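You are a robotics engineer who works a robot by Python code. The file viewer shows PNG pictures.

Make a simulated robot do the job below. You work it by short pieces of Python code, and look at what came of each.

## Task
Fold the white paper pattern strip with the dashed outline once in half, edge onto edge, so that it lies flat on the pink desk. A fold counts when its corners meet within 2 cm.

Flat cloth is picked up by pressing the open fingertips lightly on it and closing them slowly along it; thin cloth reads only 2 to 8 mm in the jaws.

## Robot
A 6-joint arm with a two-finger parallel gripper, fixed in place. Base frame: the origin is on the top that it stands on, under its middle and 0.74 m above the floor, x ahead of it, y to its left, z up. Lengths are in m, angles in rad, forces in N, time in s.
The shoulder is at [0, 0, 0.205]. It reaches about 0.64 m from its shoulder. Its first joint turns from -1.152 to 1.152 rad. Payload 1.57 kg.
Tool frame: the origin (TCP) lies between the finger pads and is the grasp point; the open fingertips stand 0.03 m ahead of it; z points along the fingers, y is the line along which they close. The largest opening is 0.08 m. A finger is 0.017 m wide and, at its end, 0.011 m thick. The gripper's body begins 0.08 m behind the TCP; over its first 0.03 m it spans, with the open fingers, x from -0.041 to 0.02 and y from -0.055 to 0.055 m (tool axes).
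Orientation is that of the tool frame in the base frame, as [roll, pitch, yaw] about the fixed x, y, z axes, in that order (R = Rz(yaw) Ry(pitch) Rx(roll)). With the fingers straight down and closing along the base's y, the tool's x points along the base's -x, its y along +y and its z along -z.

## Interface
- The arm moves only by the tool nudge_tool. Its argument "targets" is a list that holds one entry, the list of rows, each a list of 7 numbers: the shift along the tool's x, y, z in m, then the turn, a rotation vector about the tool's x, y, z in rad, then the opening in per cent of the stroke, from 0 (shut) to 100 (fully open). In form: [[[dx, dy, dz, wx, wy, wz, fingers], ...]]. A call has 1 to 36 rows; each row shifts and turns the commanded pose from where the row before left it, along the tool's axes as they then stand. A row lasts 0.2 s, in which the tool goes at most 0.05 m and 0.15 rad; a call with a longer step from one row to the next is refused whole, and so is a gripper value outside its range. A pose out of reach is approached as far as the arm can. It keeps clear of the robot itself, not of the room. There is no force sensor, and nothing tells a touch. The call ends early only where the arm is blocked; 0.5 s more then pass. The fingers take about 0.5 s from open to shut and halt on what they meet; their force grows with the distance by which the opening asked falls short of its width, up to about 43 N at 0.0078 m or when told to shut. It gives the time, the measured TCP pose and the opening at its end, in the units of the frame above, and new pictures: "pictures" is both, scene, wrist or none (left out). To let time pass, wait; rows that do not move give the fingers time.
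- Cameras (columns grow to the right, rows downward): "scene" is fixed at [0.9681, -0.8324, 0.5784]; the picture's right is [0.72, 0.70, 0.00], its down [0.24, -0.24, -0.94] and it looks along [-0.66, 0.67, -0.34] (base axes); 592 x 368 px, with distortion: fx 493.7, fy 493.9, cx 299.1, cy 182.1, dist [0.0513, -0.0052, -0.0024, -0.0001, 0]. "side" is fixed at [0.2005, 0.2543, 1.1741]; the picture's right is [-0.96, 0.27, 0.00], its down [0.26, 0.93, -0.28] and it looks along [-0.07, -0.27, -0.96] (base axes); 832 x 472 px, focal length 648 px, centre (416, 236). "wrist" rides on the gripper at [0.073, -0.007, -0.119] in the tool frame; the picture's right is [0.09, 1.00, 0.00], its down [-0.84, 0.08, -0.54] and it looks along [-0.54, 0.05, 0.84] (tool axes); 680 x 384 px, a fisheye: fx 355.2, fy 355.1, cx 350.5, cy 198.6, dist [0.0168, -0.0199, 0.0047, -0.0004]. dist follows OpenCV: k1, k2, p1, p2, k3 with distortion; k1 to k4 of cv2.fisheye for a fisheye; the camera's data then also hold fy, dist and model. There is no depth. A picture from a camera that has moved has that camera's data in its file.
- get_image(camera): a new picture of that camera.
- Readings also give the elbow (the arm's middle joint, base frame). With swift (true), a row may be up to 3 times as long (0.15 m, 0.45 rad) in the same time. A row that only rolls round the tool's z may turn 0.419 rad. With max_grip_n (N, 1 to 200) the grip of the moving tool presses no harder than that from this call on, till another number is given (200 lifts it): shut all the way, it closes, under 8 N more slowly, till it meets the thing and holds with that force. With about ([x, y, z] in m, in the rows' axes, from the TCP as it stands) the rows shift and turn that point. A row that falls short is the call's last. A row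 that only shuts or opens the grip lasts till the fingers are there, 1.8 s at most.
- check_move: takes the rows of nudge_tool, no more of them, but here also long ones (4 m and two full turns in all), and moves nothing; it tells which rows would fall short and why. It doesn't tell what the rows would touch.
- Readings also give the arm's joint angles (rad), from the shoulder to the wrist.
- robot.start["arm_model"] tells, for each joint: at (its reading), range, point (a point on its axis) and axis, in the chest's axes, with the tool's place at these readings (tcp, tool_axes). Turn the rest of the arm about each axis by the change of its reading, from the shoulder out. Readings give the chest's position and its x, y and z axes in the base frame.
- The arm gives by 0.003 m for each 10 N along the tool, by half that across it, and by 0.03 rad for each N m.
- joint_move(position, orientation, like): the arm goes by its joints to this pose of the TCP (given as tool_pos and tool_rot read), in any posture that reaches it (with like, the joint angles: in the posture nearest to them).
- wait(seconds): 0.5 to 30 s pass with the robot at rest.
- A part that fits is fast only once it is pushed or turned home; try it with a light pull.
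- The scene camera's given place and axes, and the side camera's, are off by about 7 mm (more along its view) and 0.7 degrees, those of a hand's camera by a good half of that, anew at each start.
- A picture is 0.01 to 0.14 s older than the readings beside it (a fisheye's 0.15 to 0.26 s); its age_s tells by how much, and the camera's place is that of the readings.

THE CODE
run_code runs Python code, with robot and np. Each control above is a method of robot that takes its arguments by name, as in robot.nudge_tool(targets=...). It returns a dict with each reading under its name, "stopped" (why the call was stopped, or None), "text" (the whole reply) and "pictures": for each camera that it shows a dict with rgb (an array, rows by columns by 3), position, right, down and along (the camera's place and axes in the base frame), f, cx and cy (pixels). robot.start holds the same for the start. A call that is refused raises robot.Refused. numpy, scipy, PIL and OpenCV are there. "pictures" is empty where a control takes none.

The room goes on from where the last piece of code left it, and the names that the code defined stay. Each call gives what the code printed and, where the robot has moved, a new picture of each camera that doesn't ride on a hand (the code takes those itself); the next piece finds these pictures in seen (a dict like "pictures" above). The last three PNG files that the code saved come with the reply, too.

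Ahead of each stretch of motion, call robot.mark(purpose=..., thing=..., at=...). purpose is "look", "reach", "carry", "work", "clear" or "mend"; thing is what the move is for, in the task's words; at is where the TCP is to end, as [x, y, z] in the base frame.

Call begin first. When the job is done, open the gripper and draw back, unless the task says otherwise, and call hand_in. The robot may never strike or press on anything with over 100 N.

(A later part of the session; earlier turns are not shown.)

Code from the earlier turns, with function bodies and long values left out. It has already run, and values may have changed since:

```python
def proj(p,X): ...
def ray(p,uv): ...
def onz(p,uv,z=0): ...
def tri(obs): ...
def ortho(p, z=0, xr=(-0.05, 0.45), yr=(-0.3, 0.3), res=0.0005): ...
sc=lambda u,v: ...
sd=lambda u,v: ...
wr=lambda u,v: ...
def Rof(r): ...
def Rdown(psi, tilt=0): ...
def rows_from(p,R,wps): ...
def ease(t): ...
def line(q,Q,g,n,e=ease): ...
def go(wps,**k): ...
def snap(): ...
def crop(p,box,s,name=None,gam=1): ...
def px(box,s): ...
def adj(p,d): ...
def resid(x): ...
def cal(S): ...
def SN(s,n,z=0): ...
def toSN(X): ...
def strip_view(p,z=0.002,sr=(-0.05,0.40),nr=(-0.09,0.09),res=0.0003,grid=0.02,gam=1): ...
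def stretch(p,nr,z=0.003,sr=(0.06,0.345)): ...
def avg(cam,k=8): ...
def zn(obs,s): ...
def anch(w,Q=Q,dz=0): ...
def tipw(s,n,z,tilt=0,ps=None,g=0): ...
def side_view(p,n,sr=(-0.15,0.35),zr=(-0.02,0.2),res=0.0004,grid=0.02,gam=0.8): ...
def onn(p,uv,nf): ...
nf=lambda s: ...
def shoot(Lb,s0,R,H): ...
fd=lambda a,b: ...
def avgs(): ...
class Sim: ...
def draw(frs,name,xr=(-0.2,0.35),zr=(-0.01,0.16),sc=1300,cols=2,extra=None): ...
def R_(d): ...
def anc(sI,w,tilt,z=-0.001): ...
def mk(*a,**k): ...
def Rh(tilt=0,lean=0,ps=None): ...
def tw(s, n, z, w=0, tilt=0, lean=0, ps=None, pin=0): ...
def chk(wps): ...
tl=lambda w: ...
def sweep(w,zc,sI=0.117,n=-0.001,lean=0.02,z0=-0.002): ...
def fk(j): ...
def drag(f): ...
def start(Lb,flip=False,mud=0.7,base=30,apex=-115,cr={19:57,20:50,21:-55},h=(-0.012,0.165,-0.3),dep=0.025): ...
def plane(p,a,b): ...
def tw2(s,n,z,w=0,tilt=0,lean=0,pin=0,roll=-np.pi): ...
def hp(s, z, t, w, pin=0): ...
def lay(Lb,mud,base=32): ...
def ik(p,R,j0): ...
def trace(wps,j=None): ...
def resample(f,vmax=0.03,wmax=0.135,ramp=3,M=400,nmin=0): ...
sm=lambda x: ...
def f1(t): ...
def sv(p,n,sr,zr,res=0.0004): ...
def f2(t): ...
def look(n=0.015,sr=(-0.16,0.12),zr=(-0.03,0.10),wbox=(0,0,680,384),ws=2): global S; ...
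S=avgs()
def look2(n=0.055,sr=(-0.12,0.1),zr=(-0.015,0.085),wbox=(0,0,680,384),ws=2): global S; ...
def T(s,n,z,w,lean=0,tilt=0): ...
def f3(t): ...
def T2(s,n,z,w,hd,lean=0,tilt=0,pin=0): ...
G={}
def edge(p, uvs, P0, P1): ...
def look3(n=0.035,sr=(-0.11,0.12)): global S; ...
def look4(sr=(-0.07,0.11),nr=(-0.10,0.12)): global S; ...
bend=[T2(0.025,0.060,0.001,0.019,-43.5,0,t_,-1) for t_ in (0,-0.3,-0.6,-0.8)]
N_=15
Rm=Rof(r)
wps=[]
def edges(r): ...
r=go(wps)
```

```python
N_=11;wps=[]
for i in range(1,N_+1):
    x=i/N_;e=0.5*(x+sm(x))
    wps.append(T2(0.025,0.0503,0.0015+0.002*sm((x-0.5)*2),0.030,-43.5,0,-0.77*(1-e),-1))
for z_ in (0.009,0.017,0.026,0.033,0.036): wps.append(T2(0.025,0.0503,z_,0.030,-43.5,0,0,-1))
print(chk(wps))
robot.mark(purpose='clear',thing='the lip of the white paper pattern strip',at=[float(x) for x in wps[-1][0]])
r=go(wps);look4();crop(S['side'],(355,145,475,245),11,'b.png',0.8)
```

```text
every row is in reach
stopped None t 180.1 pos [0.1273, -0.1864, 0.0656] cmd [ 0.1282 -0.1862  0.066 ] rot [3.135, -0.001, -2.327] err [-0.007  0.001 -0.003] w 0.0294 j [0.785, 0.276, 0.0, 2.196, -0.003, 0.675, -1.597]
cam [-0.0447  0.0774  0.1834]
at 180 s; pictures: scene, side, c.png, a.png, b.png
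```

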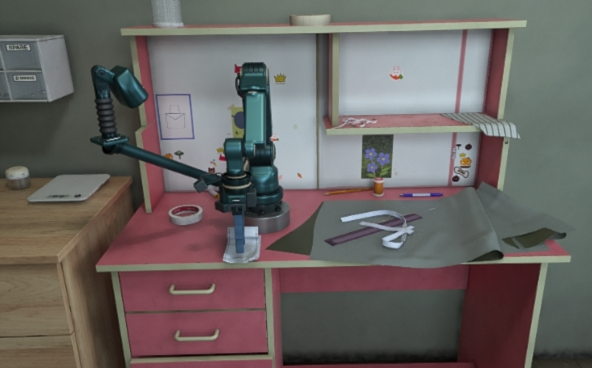

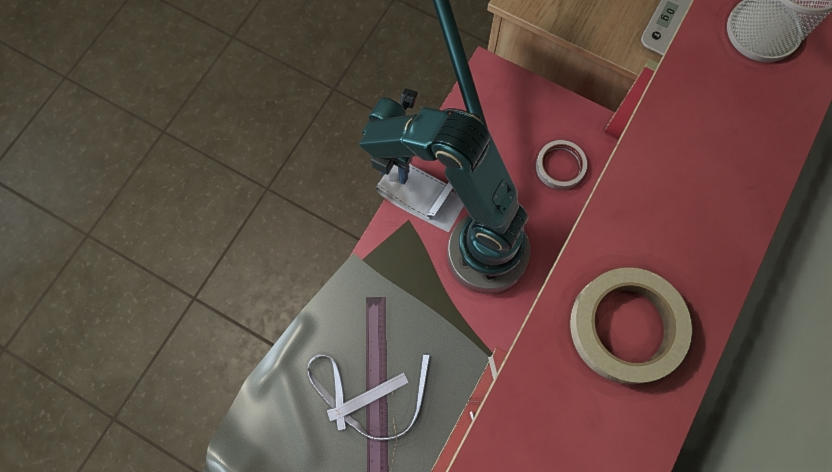

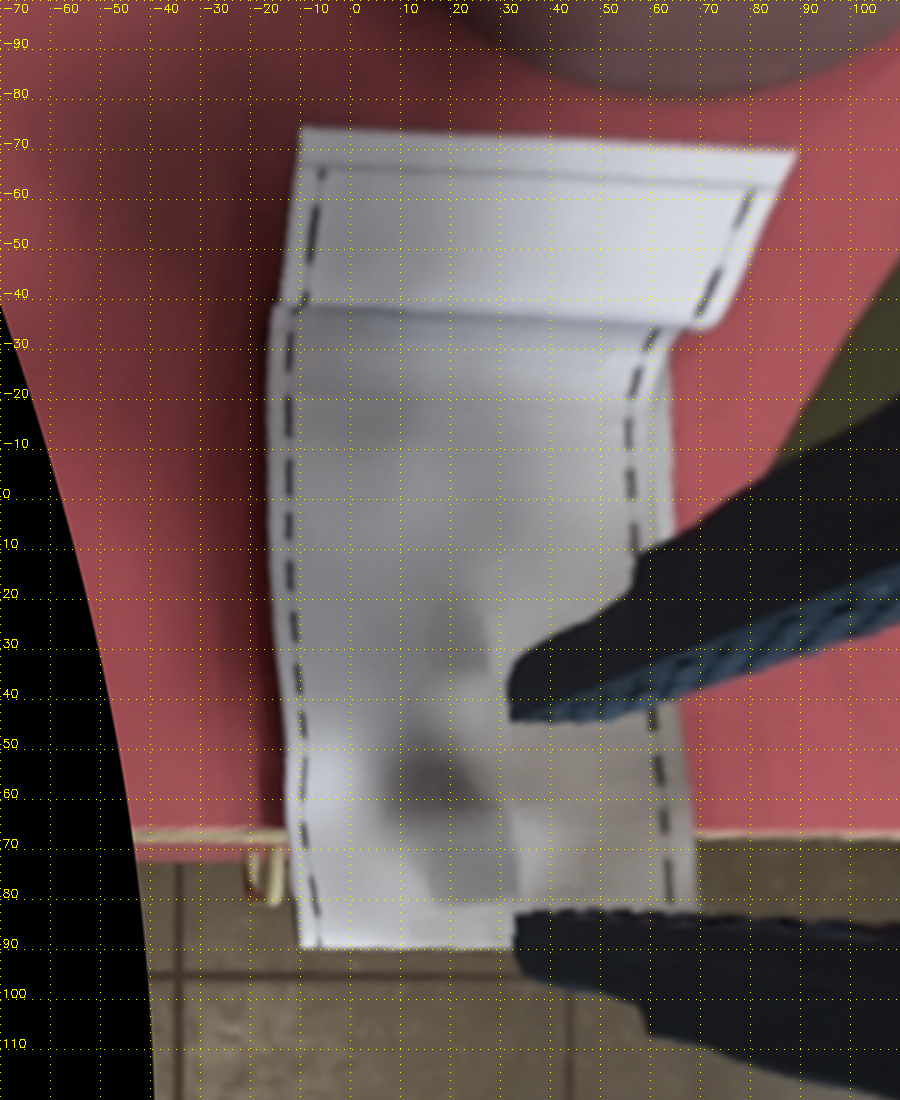

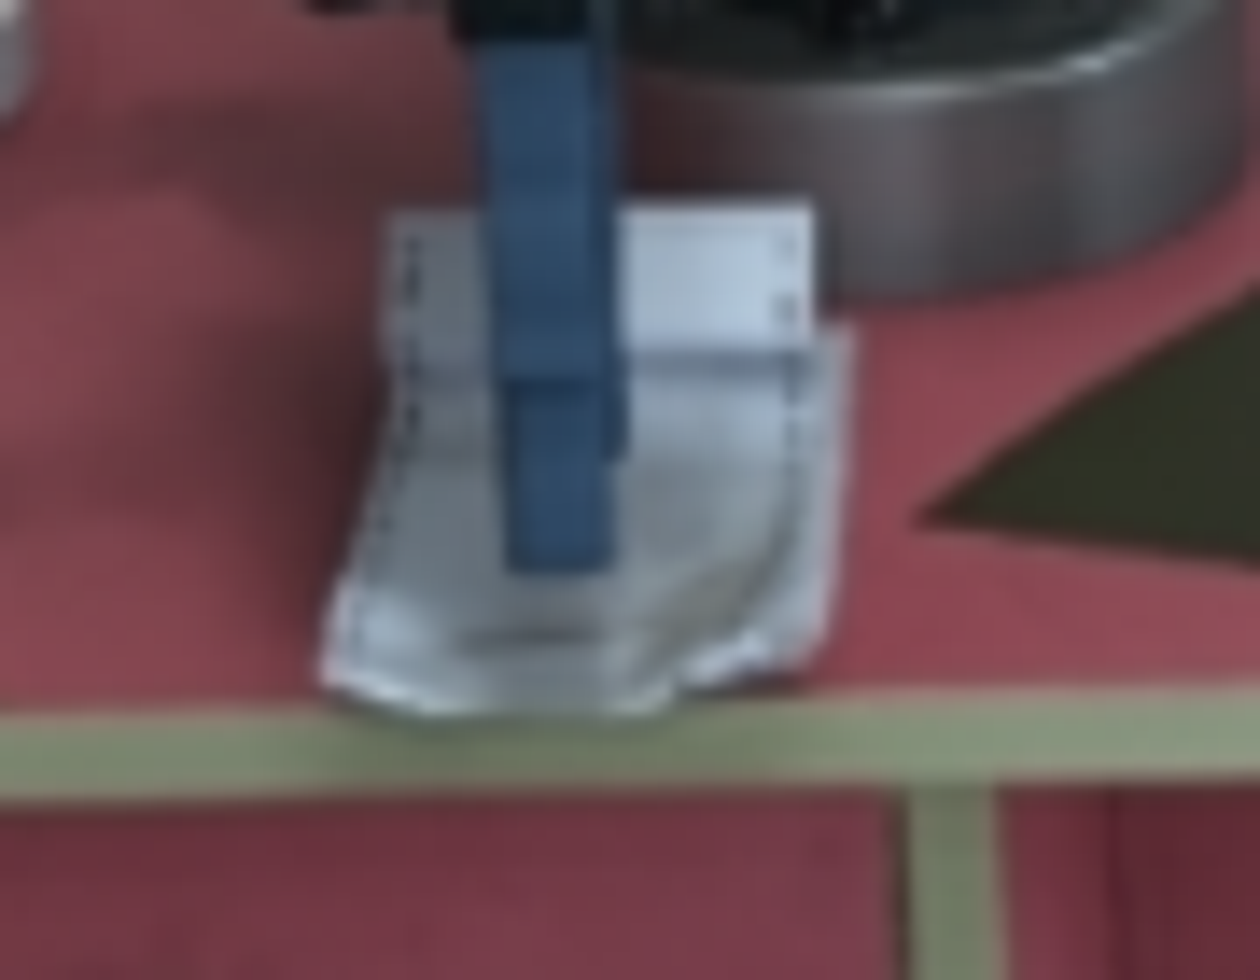

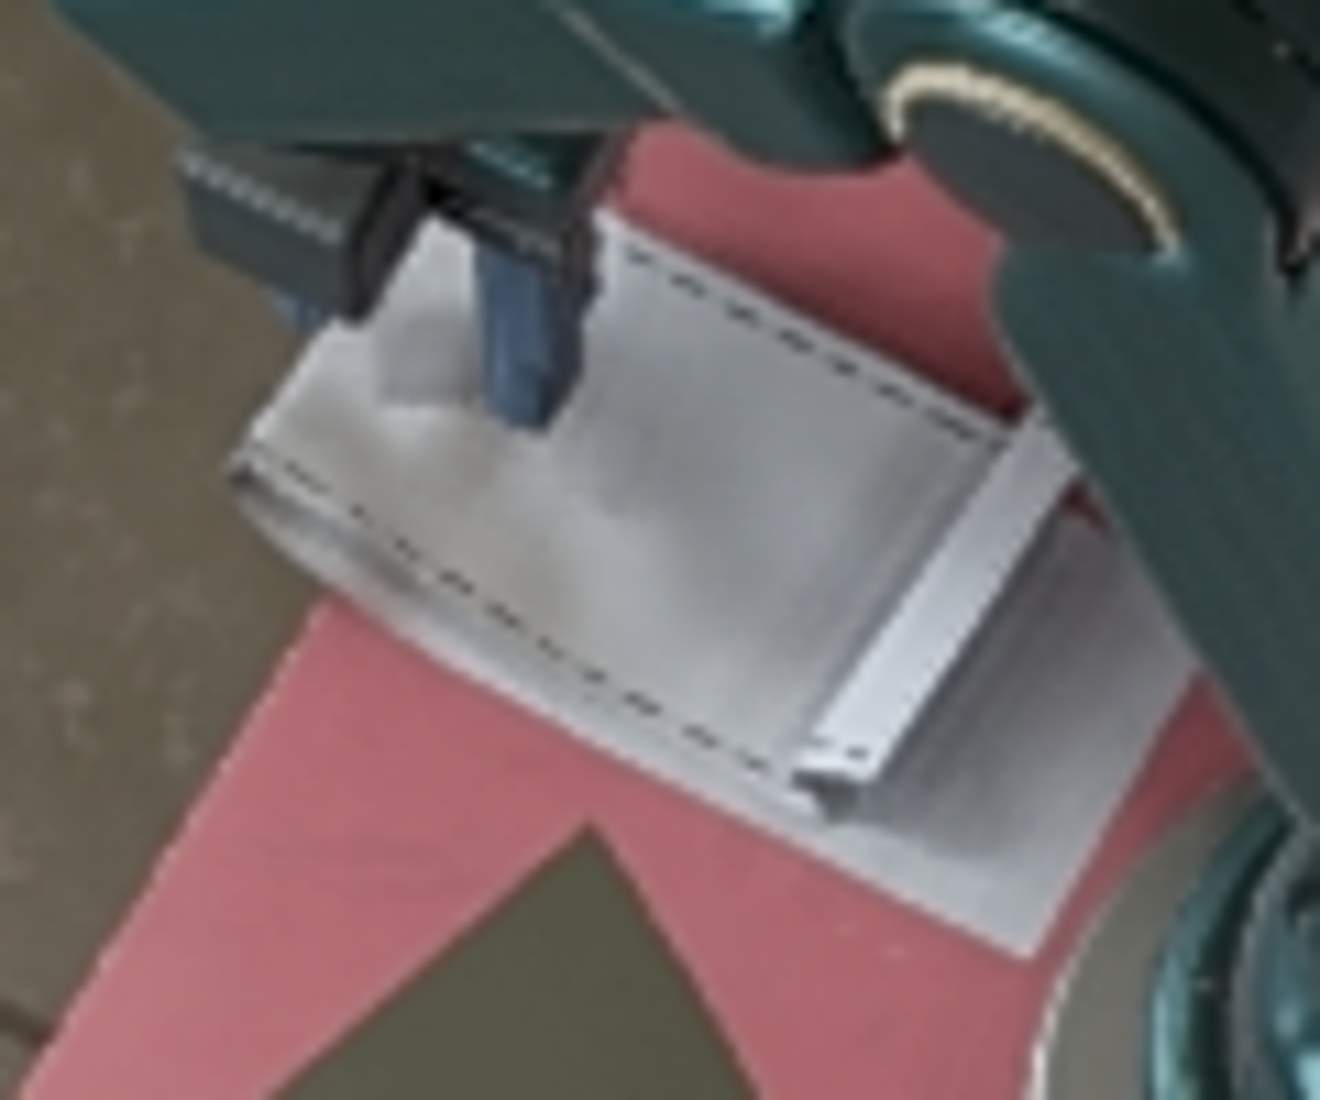

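```python
S3=dict(S)
def tv(p,z,sr,nr,res): return lambda a,b:proj(p,SN(sr[0]+a*res,nr[0]+b*res,z)[None])[0]
W=tv(S['wrist'],0.002,(-0.07,0.11),(-0.10,0.12),0.0002);Sc=px((200,212,290,282),14);Sd=px((355,145,475,245),11)
F={'fold out':[(S['wrist'],W(300,948)),(S['scene'],Sc(320,680))],
'fold in':[(S['side'],Sd(228,465)),(S['scene'],Sc(785,645))],
'B out':[(S['wrist'],W(300,127)),(S['scene'],Sc(385,210))],
'B in':[(S['wrist'],W(798,150)),(S['scene'],Sc(815,198)),(S['side'],Sd(872,782))],
'h21 out':[(S['wrist'],W(280,305)),(S['scene'],Sc(385,365))],
'h21 in':[(S['wrist'],W(715,330)),(S['scene'],Sc(812,352)),(S['side'],Sd(793,770))],
'A in':[(S['side'],Sd(1028,962)),(S['scene'],Sc(856,325))],
}
for k,o in F.items():
    X,e=tri(o);G[k]=toSN(X);print(k,(toSN(X)*1000).round(1),np.round(np.array(e)*1000,1))
for nm,q in (('mid',(540,716)),('l',(430,714)),('r',(650,708)),('r2',(700,672))): print(nm,(onn(S['scene'],Sc(*q),lambda s:0.0885)*1000).round(1))
print('desk edge',(onn(S['scene'],Sc(900,695),lambda s:0.066)*1000).round(1))
crop(S['wrist'],(290,60,600,280),4,'c.png',1.1)
```

```text
fold out [-13.4  88.7  17.5] [0.4 0.4]
fold in [61.8 87.3 21.5] [1.5 1.5]
B out [-17.8 -40.4  42.8] [0. 0.]
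B in [ 60.9 -38.9  42.4] [1.4 1.4 0.8]
h21 out [-17.3 -28.5  17.8] [0.7 0.7]
h21 in [ 60.3 -23.   20.7] [0.7 0.3 0.6]
A in [ 64.4 -72.5   1.7] [0.4 0.4]
mid [22.1 88.5  9.6]
l [ 3.9 88.5 10.4]
r [40.4 88.5 10.6]
r2 [49.1 88.5 17.1]
desk edge [80.2 66.  -0.5]
at 180 s; pictures: c.png
```

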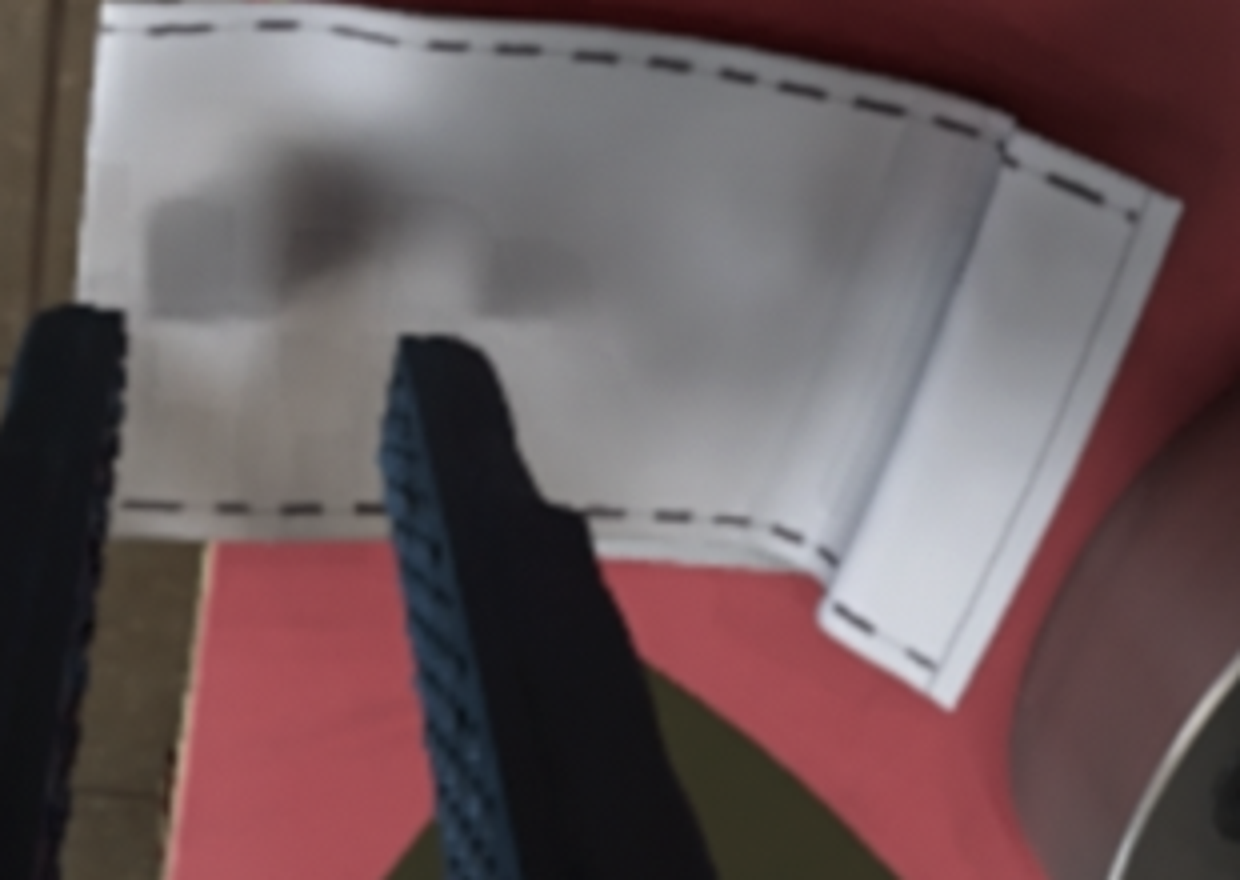

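```python
def tiltdown(s_,n_,hd,w0,w1,tmax=0.78,N_=13,z_=0.001,t0=0.02):
    out=[]
    for i in range(1,N_+1):
        x=i/N_;e=0.5*(x+sm(x));out.append(T2(s_,n_,z_,w0 if x<0.75 else w1,hd,0,t0-(tmax+t0)*e,-1))
    return out+out[-1:]
def tiltup(s_,n_,hd,w_,tmax=0.78,N_=10,z0=0.0015,z1=0.0035):
    return [T2(s_,n_,z0+(z1-z0)*sm((i/N_-0.5)*2),w_,hd,0,-tmax*(1-0.5*(i/N_+sm(i/N_))),-1) for i in range(1,N_+1)]
HD=-44.5
wps=[T2(s_,n_,z_,0.030,HD,0,0.02*k,-1) for s_,n_,z_,k in ((0.031,0.0495,0.035,0),(0.042,0.048,0.032,0),(0.050,0.047,0.026,.3),(0.052,0.0465,0.018,.6),(0.052,0.0465,0.011,1),(0.052,0.0465,0.0055,1),(0.052,0.0465,0.002,1),(0.052,0.0465,0.0008,1),(0.052,0.049,0.0008,1),(0.052,0.052,0.0008,1))]
wps+=tiltdown(0.052,0.0525,HD,0.030,0.0265)
print(len(wps),chk(wps))
robot.mark(purpose='work',thing='unbend the right part of the lip of the white paper pattern strip over the desk edge',at=[float(x) for x in wps[-1][0]])
if 'every row' in chk(wps):
    r=go(wps);edges(r);look4()
```

```text
24 every row is in reach
stopped None t 185.2 pos [0.1587, -0.1804, 0.0132] cmd [ 0.1597 -0.1797  0.013 ] rot [2.355, 0.002, -2.342] err [-0.007  0.002 -0.005] w 0.0261 j [0.714, 1.215, 0.0, 0.995, 0.042, 1.717, -1.525]
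I edge [0.0507 0.0523 0.0013] O edge [ 0.051   0.0708 -0.0172]
cam [-0.0186  0.1739  0.0895]
at 186 s; pictures: scene, side, c.png, a.png, b.png
```

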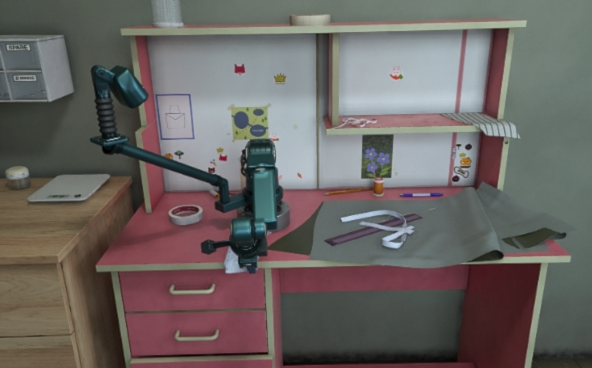

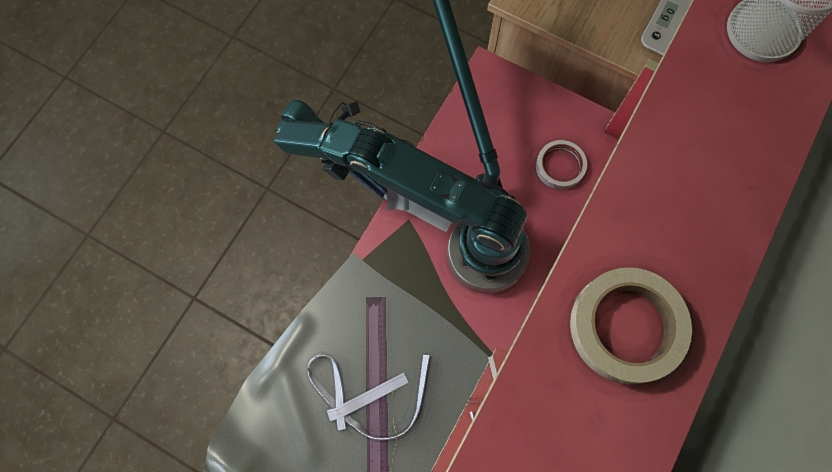

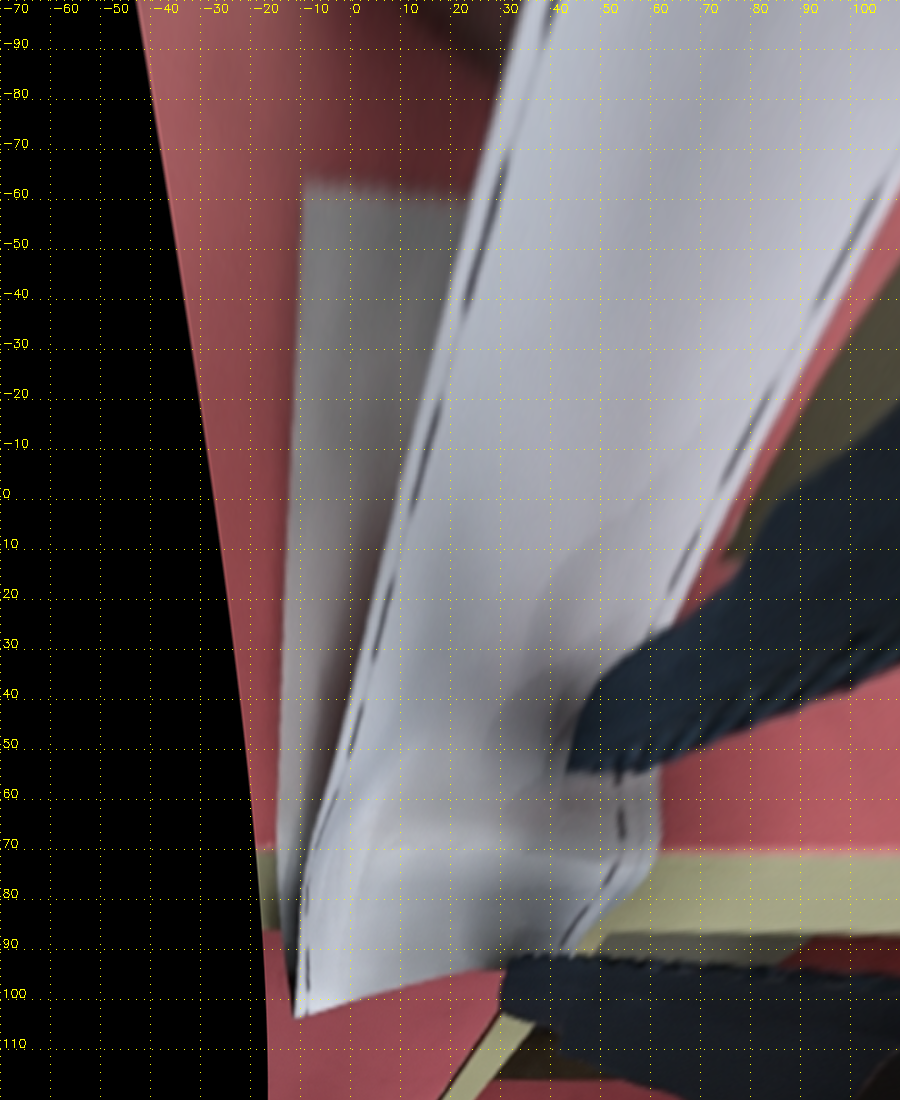

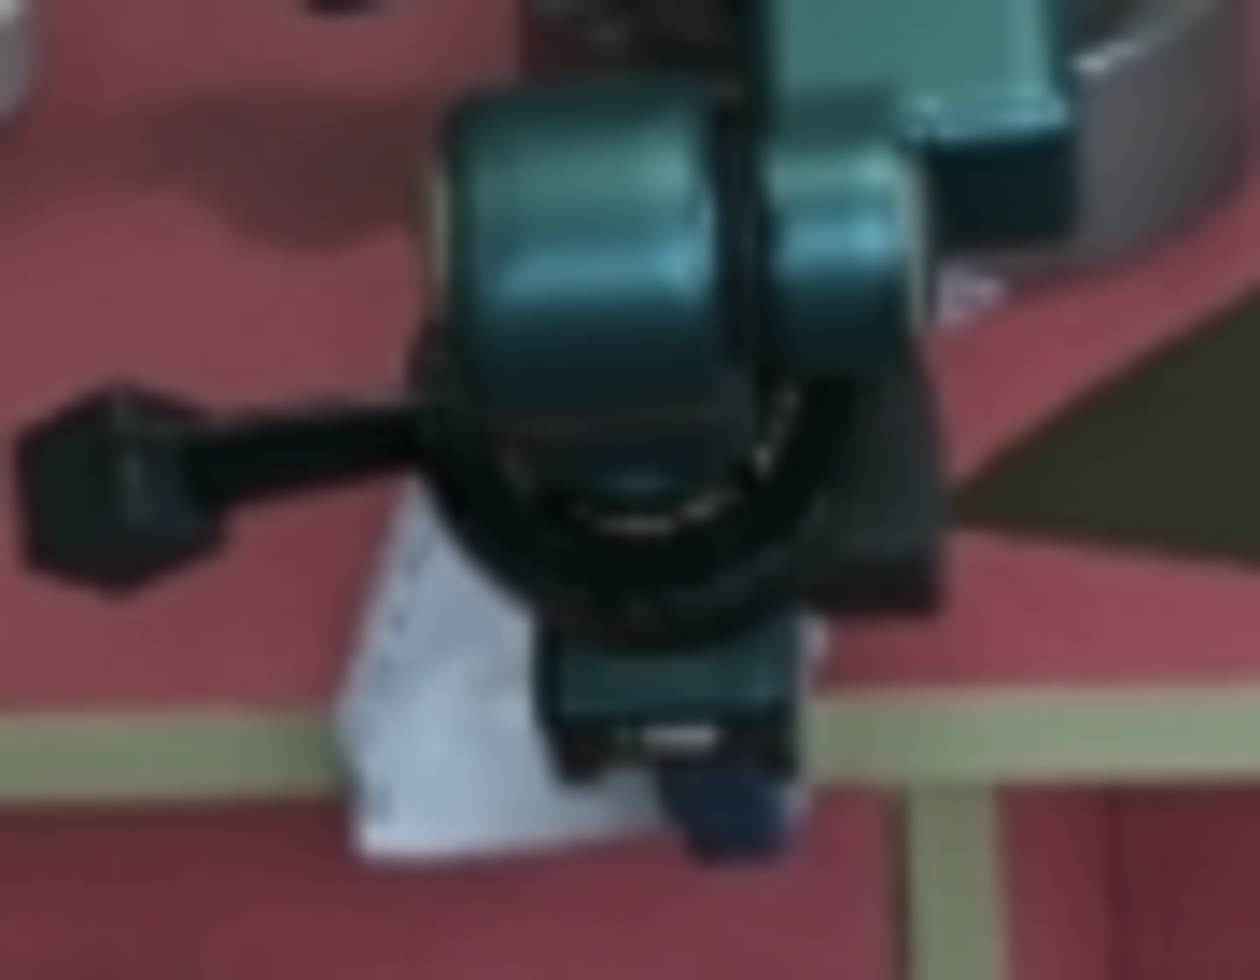

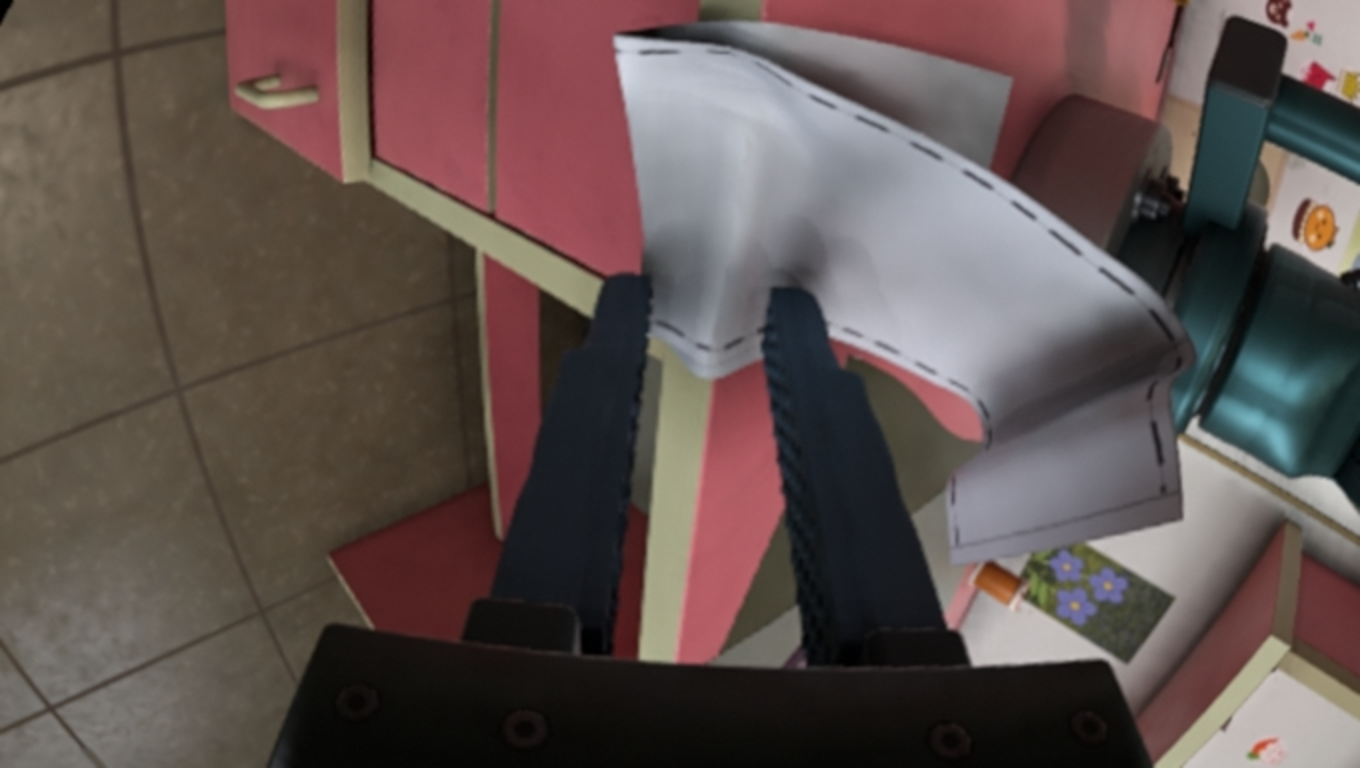

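```python
wps=tiltup(0.052,0.0525,HD,0.0265)+[T2(s_,0.0525,z_,w_,HD,0,0,-1) for s_,z_,w_ in ((0.052,0.010,0.0265),(0.051,0.020,0.0265),(0.045,0.029,0.030),(0.032,0.033,0.030),(0.016,0.033,0.030),(0.004,0.031,0.030),(-0.001,0.029,0.030))]
print(len(wps),chk(wps))
robot.mark(purpose='reach',thing='the left part of the lip of the white paper pattern strip',at=[float(x) for x in wps[-1][0]])
if 'every row' in chk(wps):
    r=go(wps);look4();crop(S['side'],(355,145,475,245),11,'b.png',0.8)
```

```text
17 every row is in reach
stopped None t 189.5 pos [0.1109, -0.2067, 0.0585] cmd [ 0.1112 -0.2063  0.059 ] rot [3.133, -0.003, -2.343] err [-0.009  0.003 -0.004] w 0.0297 j [0.901, 0.337, 0.0, 2.152, -0.007, 0.661, -1.693]
cam [-0.0717  0.0804  0.1751]
at 190 s; pictures: scene, side, c.png, a.png, b.png
```

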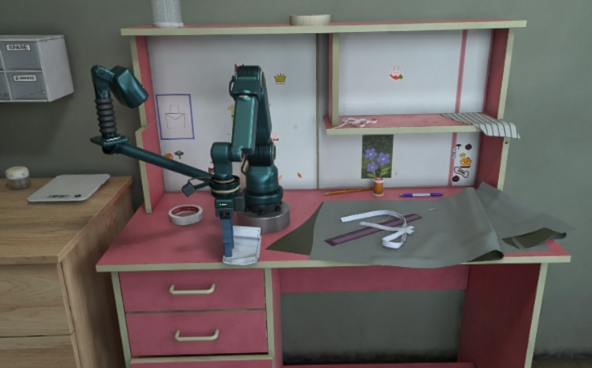

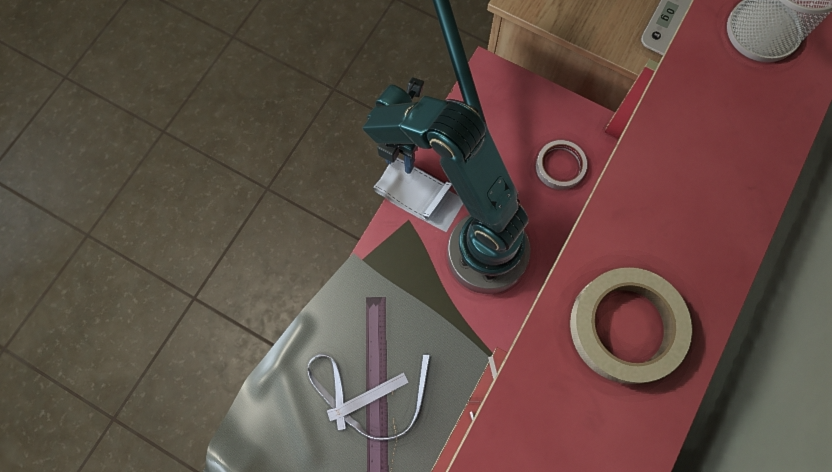

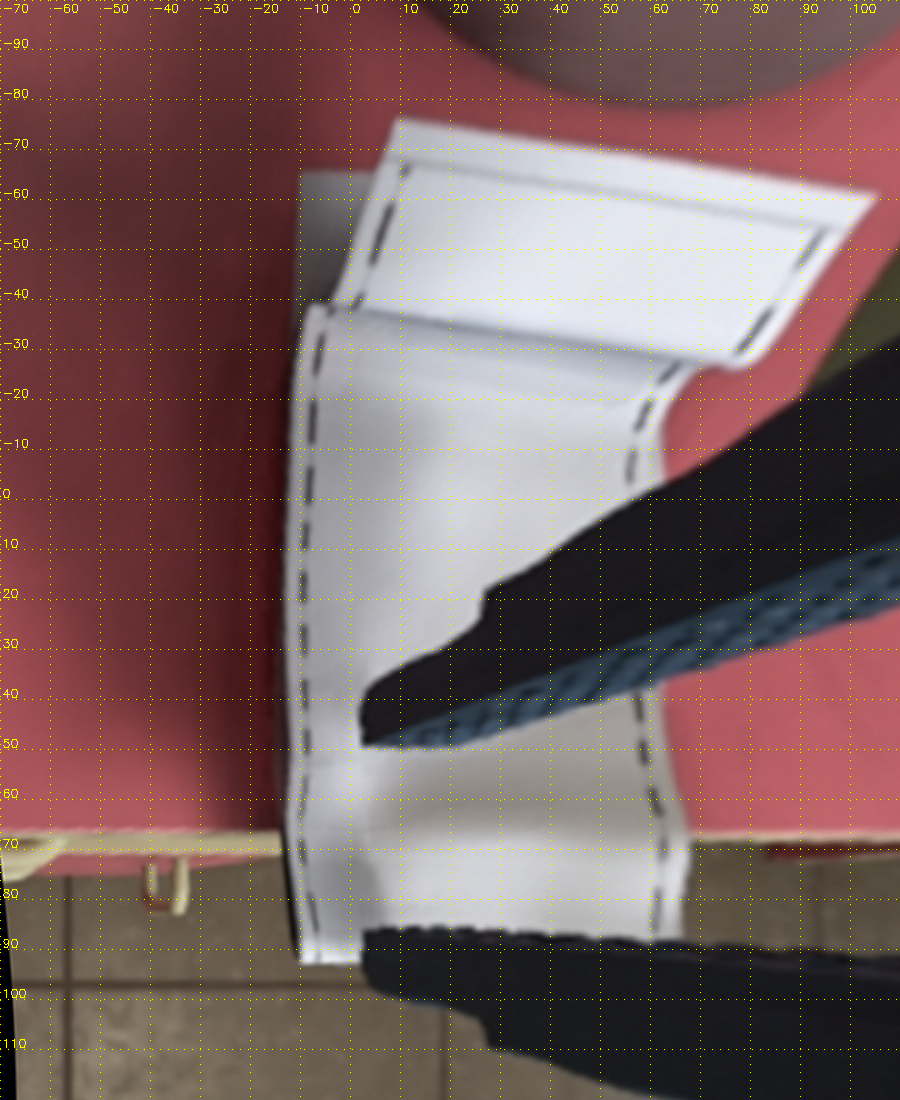

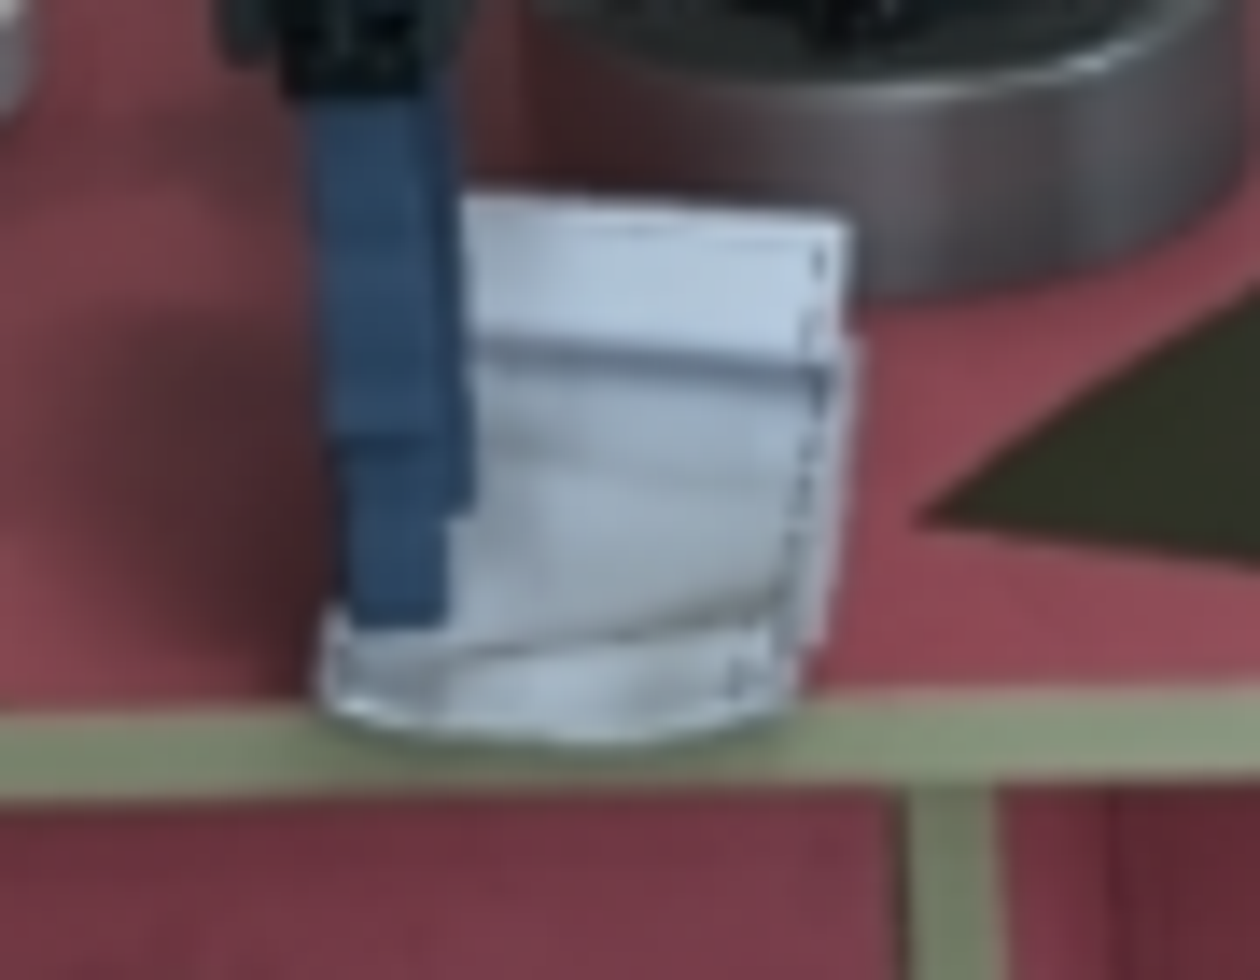

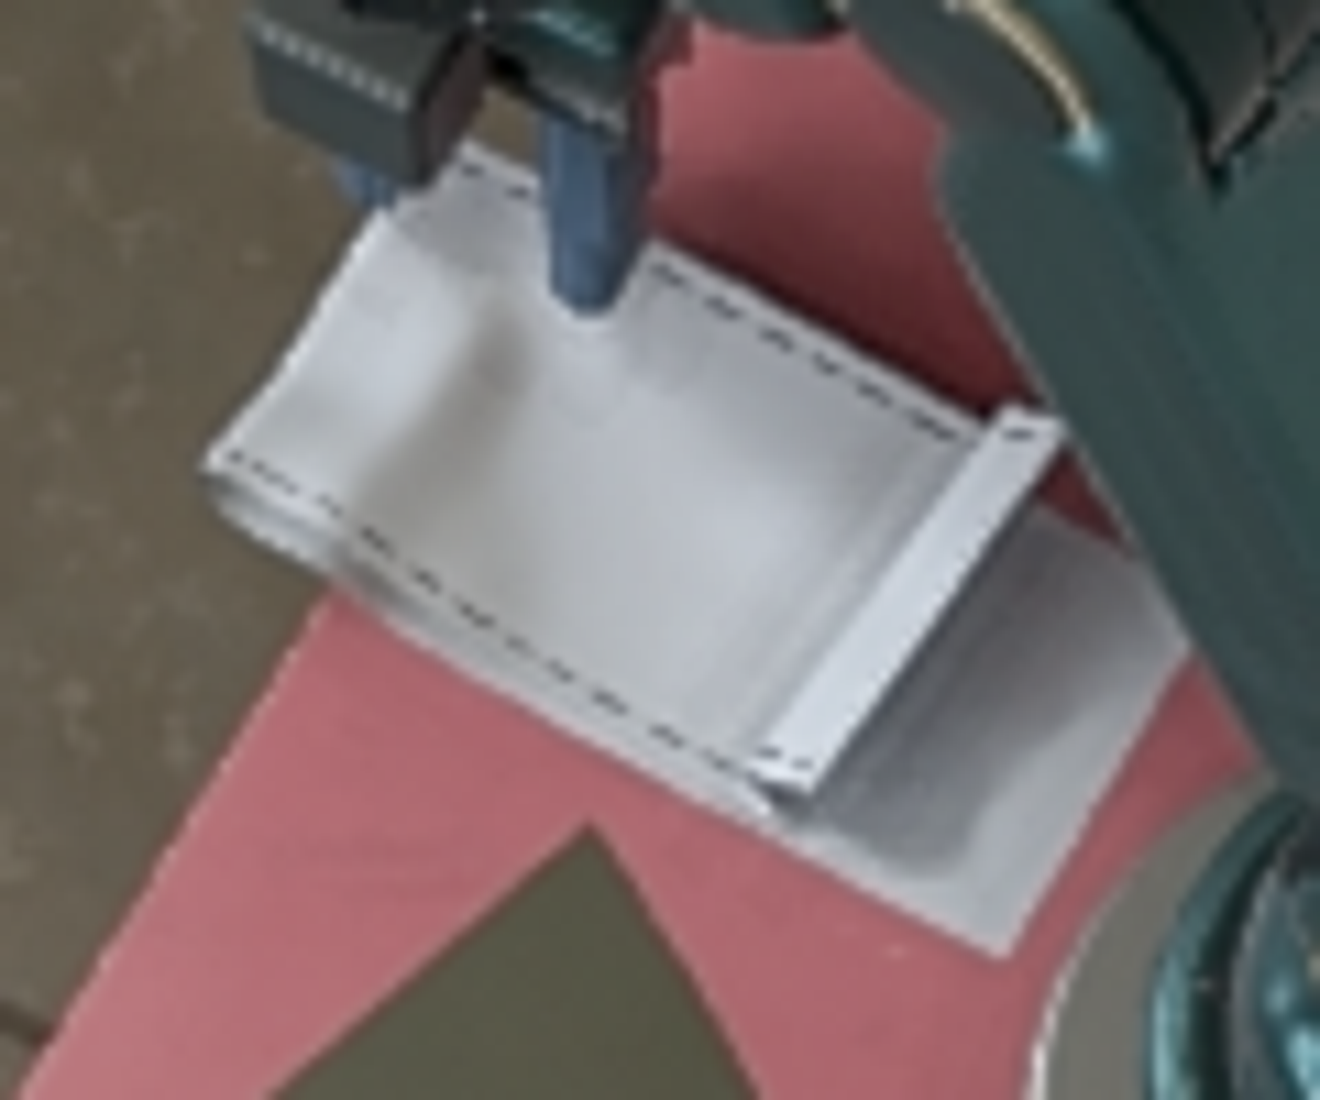

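```python
S4=dict(S)
W=tv(S['wrist'],0.002,(-0.07,0.11),(-0.10,0.12),0.0002)
F={'fold out':[(S['wrist'],W(300,962)),(S['scene'],Sc(322,705))],
'fold in':[(S['side'],Sd(200,470)),(S['scene'],Sc(765,705))],
't2 in':[(S['wrist'],W(690,850)),(S['side'],Sd(325,528)),(S['scene'],Sc(780,622))],
'B out':[(S['wrist'],W(396,118)),(S['side'],Sd(1065,425))],
'B in':[(S['wrist'],W(880,196)),(S['scene'],Sc(852,215)),(S['side'],Sd(808,795))],
'h21 in':[(S['wrist'],W(750,368)),(S['scene'],Sc(840,368)),(S['side'],Sd(742,775))],
'h20 in':[(S['wrist'],W(690,372)),(S['side'],Sd(772,815))],
'h20 out':[(S['wrist'],W(308,305)),(S['side'],Sd(1000,430))],
'A in':[(S['side'],Sd(1005,962)),(S['scene'],Sc(864,338))],
}
for k,o in F.items():
    X,e=tri(o);G[k]=toSN(X);print(k,(toSN(X)*1000).round(1),np.round(np.array(e)*1000,1))
print('A out',toSN(onz(S['wrist'],W(300,171),0.001)).round(4))
for nm,q,n_ in (('mid',(580,745),0.092),('t2 mid',(600,642),0.066),('t2 left',(330,612),0.055)): print(nm,(onn(S['scene'],Sc(*q),lambda s:n_)*1000).round(1))
crop(S['wrist'],(280,100,600,310),4,'c.png',1.1)
```

```text
fold out [-13.8  91.4  14. ] [0.5 0.5]
fold in [60.5 93.1 13.1] [0.5 0.5]
t2 in [59.8 69.4 14.3] [1.9 0.6 1.6]
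B out [ -9.7 -37.5  44.1] [1. 1.]
B in [ 67.8 -30.8  41.8] [2.2 2.1 0.8]
h21 in [ 65.1 -16.2  20. ] [0.8 0.8 0.3]
h20 in [ 64.6 -22.6   6.5] [0.3 0.3]
h20 out [-13.1 -25.5  19.1] [2.2 2.2]
A in [ 66.1 -69.    0.7] [0.4 0.4]
A out [-0.0096 -0.0666  0.001 ]
mid [28.9 92.   5.9]
t2 mid [29.9 66.  10.9]
t2 left [-17.1  55.   12. ]
at 190 s; pictures: c.png
```

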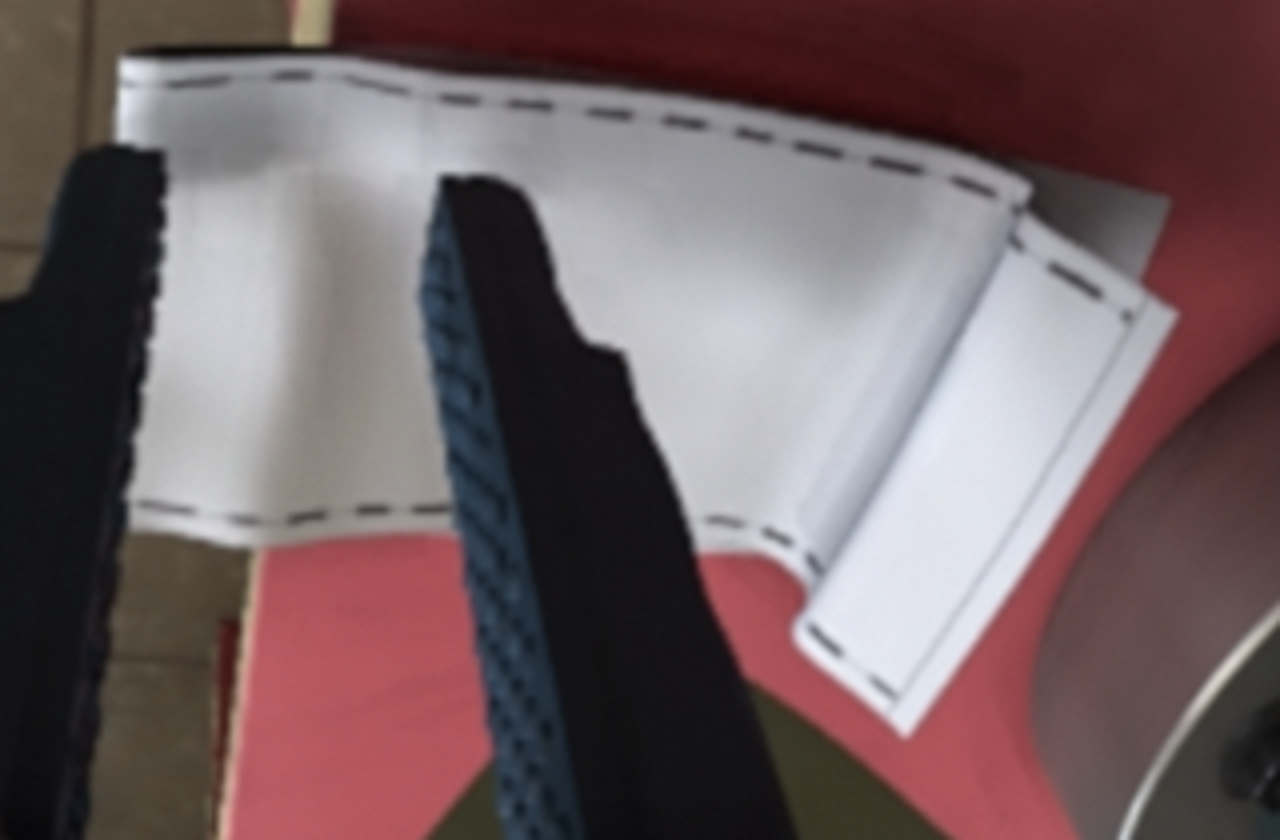

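```python
wps=[T2(s_,n_,z_,0.030,HD,0,0.02*k,-1) for s_,n_,z_,k in ((-0.002,0.052,0.025,.3),(-0.003,0.0515,0.018,.6),(-0.003,0.051,0.011,1),(-0.003,0.051,0.0055,1),(-0.003,0.051,0.002,1),(-0.003,0.051,0.0008,1))]
wps+=tiltdown(-0.003,0.0525,HD,0.030,0.0268,tmax=0.76)
print(len(wps),chk(wps))
robot.mark(purpose='work',thing='unbend the left part of the lip of the white paper pattern strip over the desk edge',at=[float(x) for x in wps[-1][0]])
if 'every row' in chk(wps):
    r=go(wps);edges(r);look4()
```

```text
20 every row is in reach
stopped None t 194.0 pos [0.1201, -0.2174, 0.0134] cmd [ 0.1207 -0.2185  0.0135] rot [2.373, -0.001, -2.343] err [-0.009  0.004 -0.003] w 0.0258 j [0.855, 1.22, 0.0, 0.986, -0.058, 1.705, -1.639]
I edge [-0.0028  0.0515  0.0008] O edge [-0.0026  0.0701 -0.0171]
cam [-0.0722  0.1716  0.0907]
at 194 s; pictures: scene, side, c.png, a.png, b.png
```

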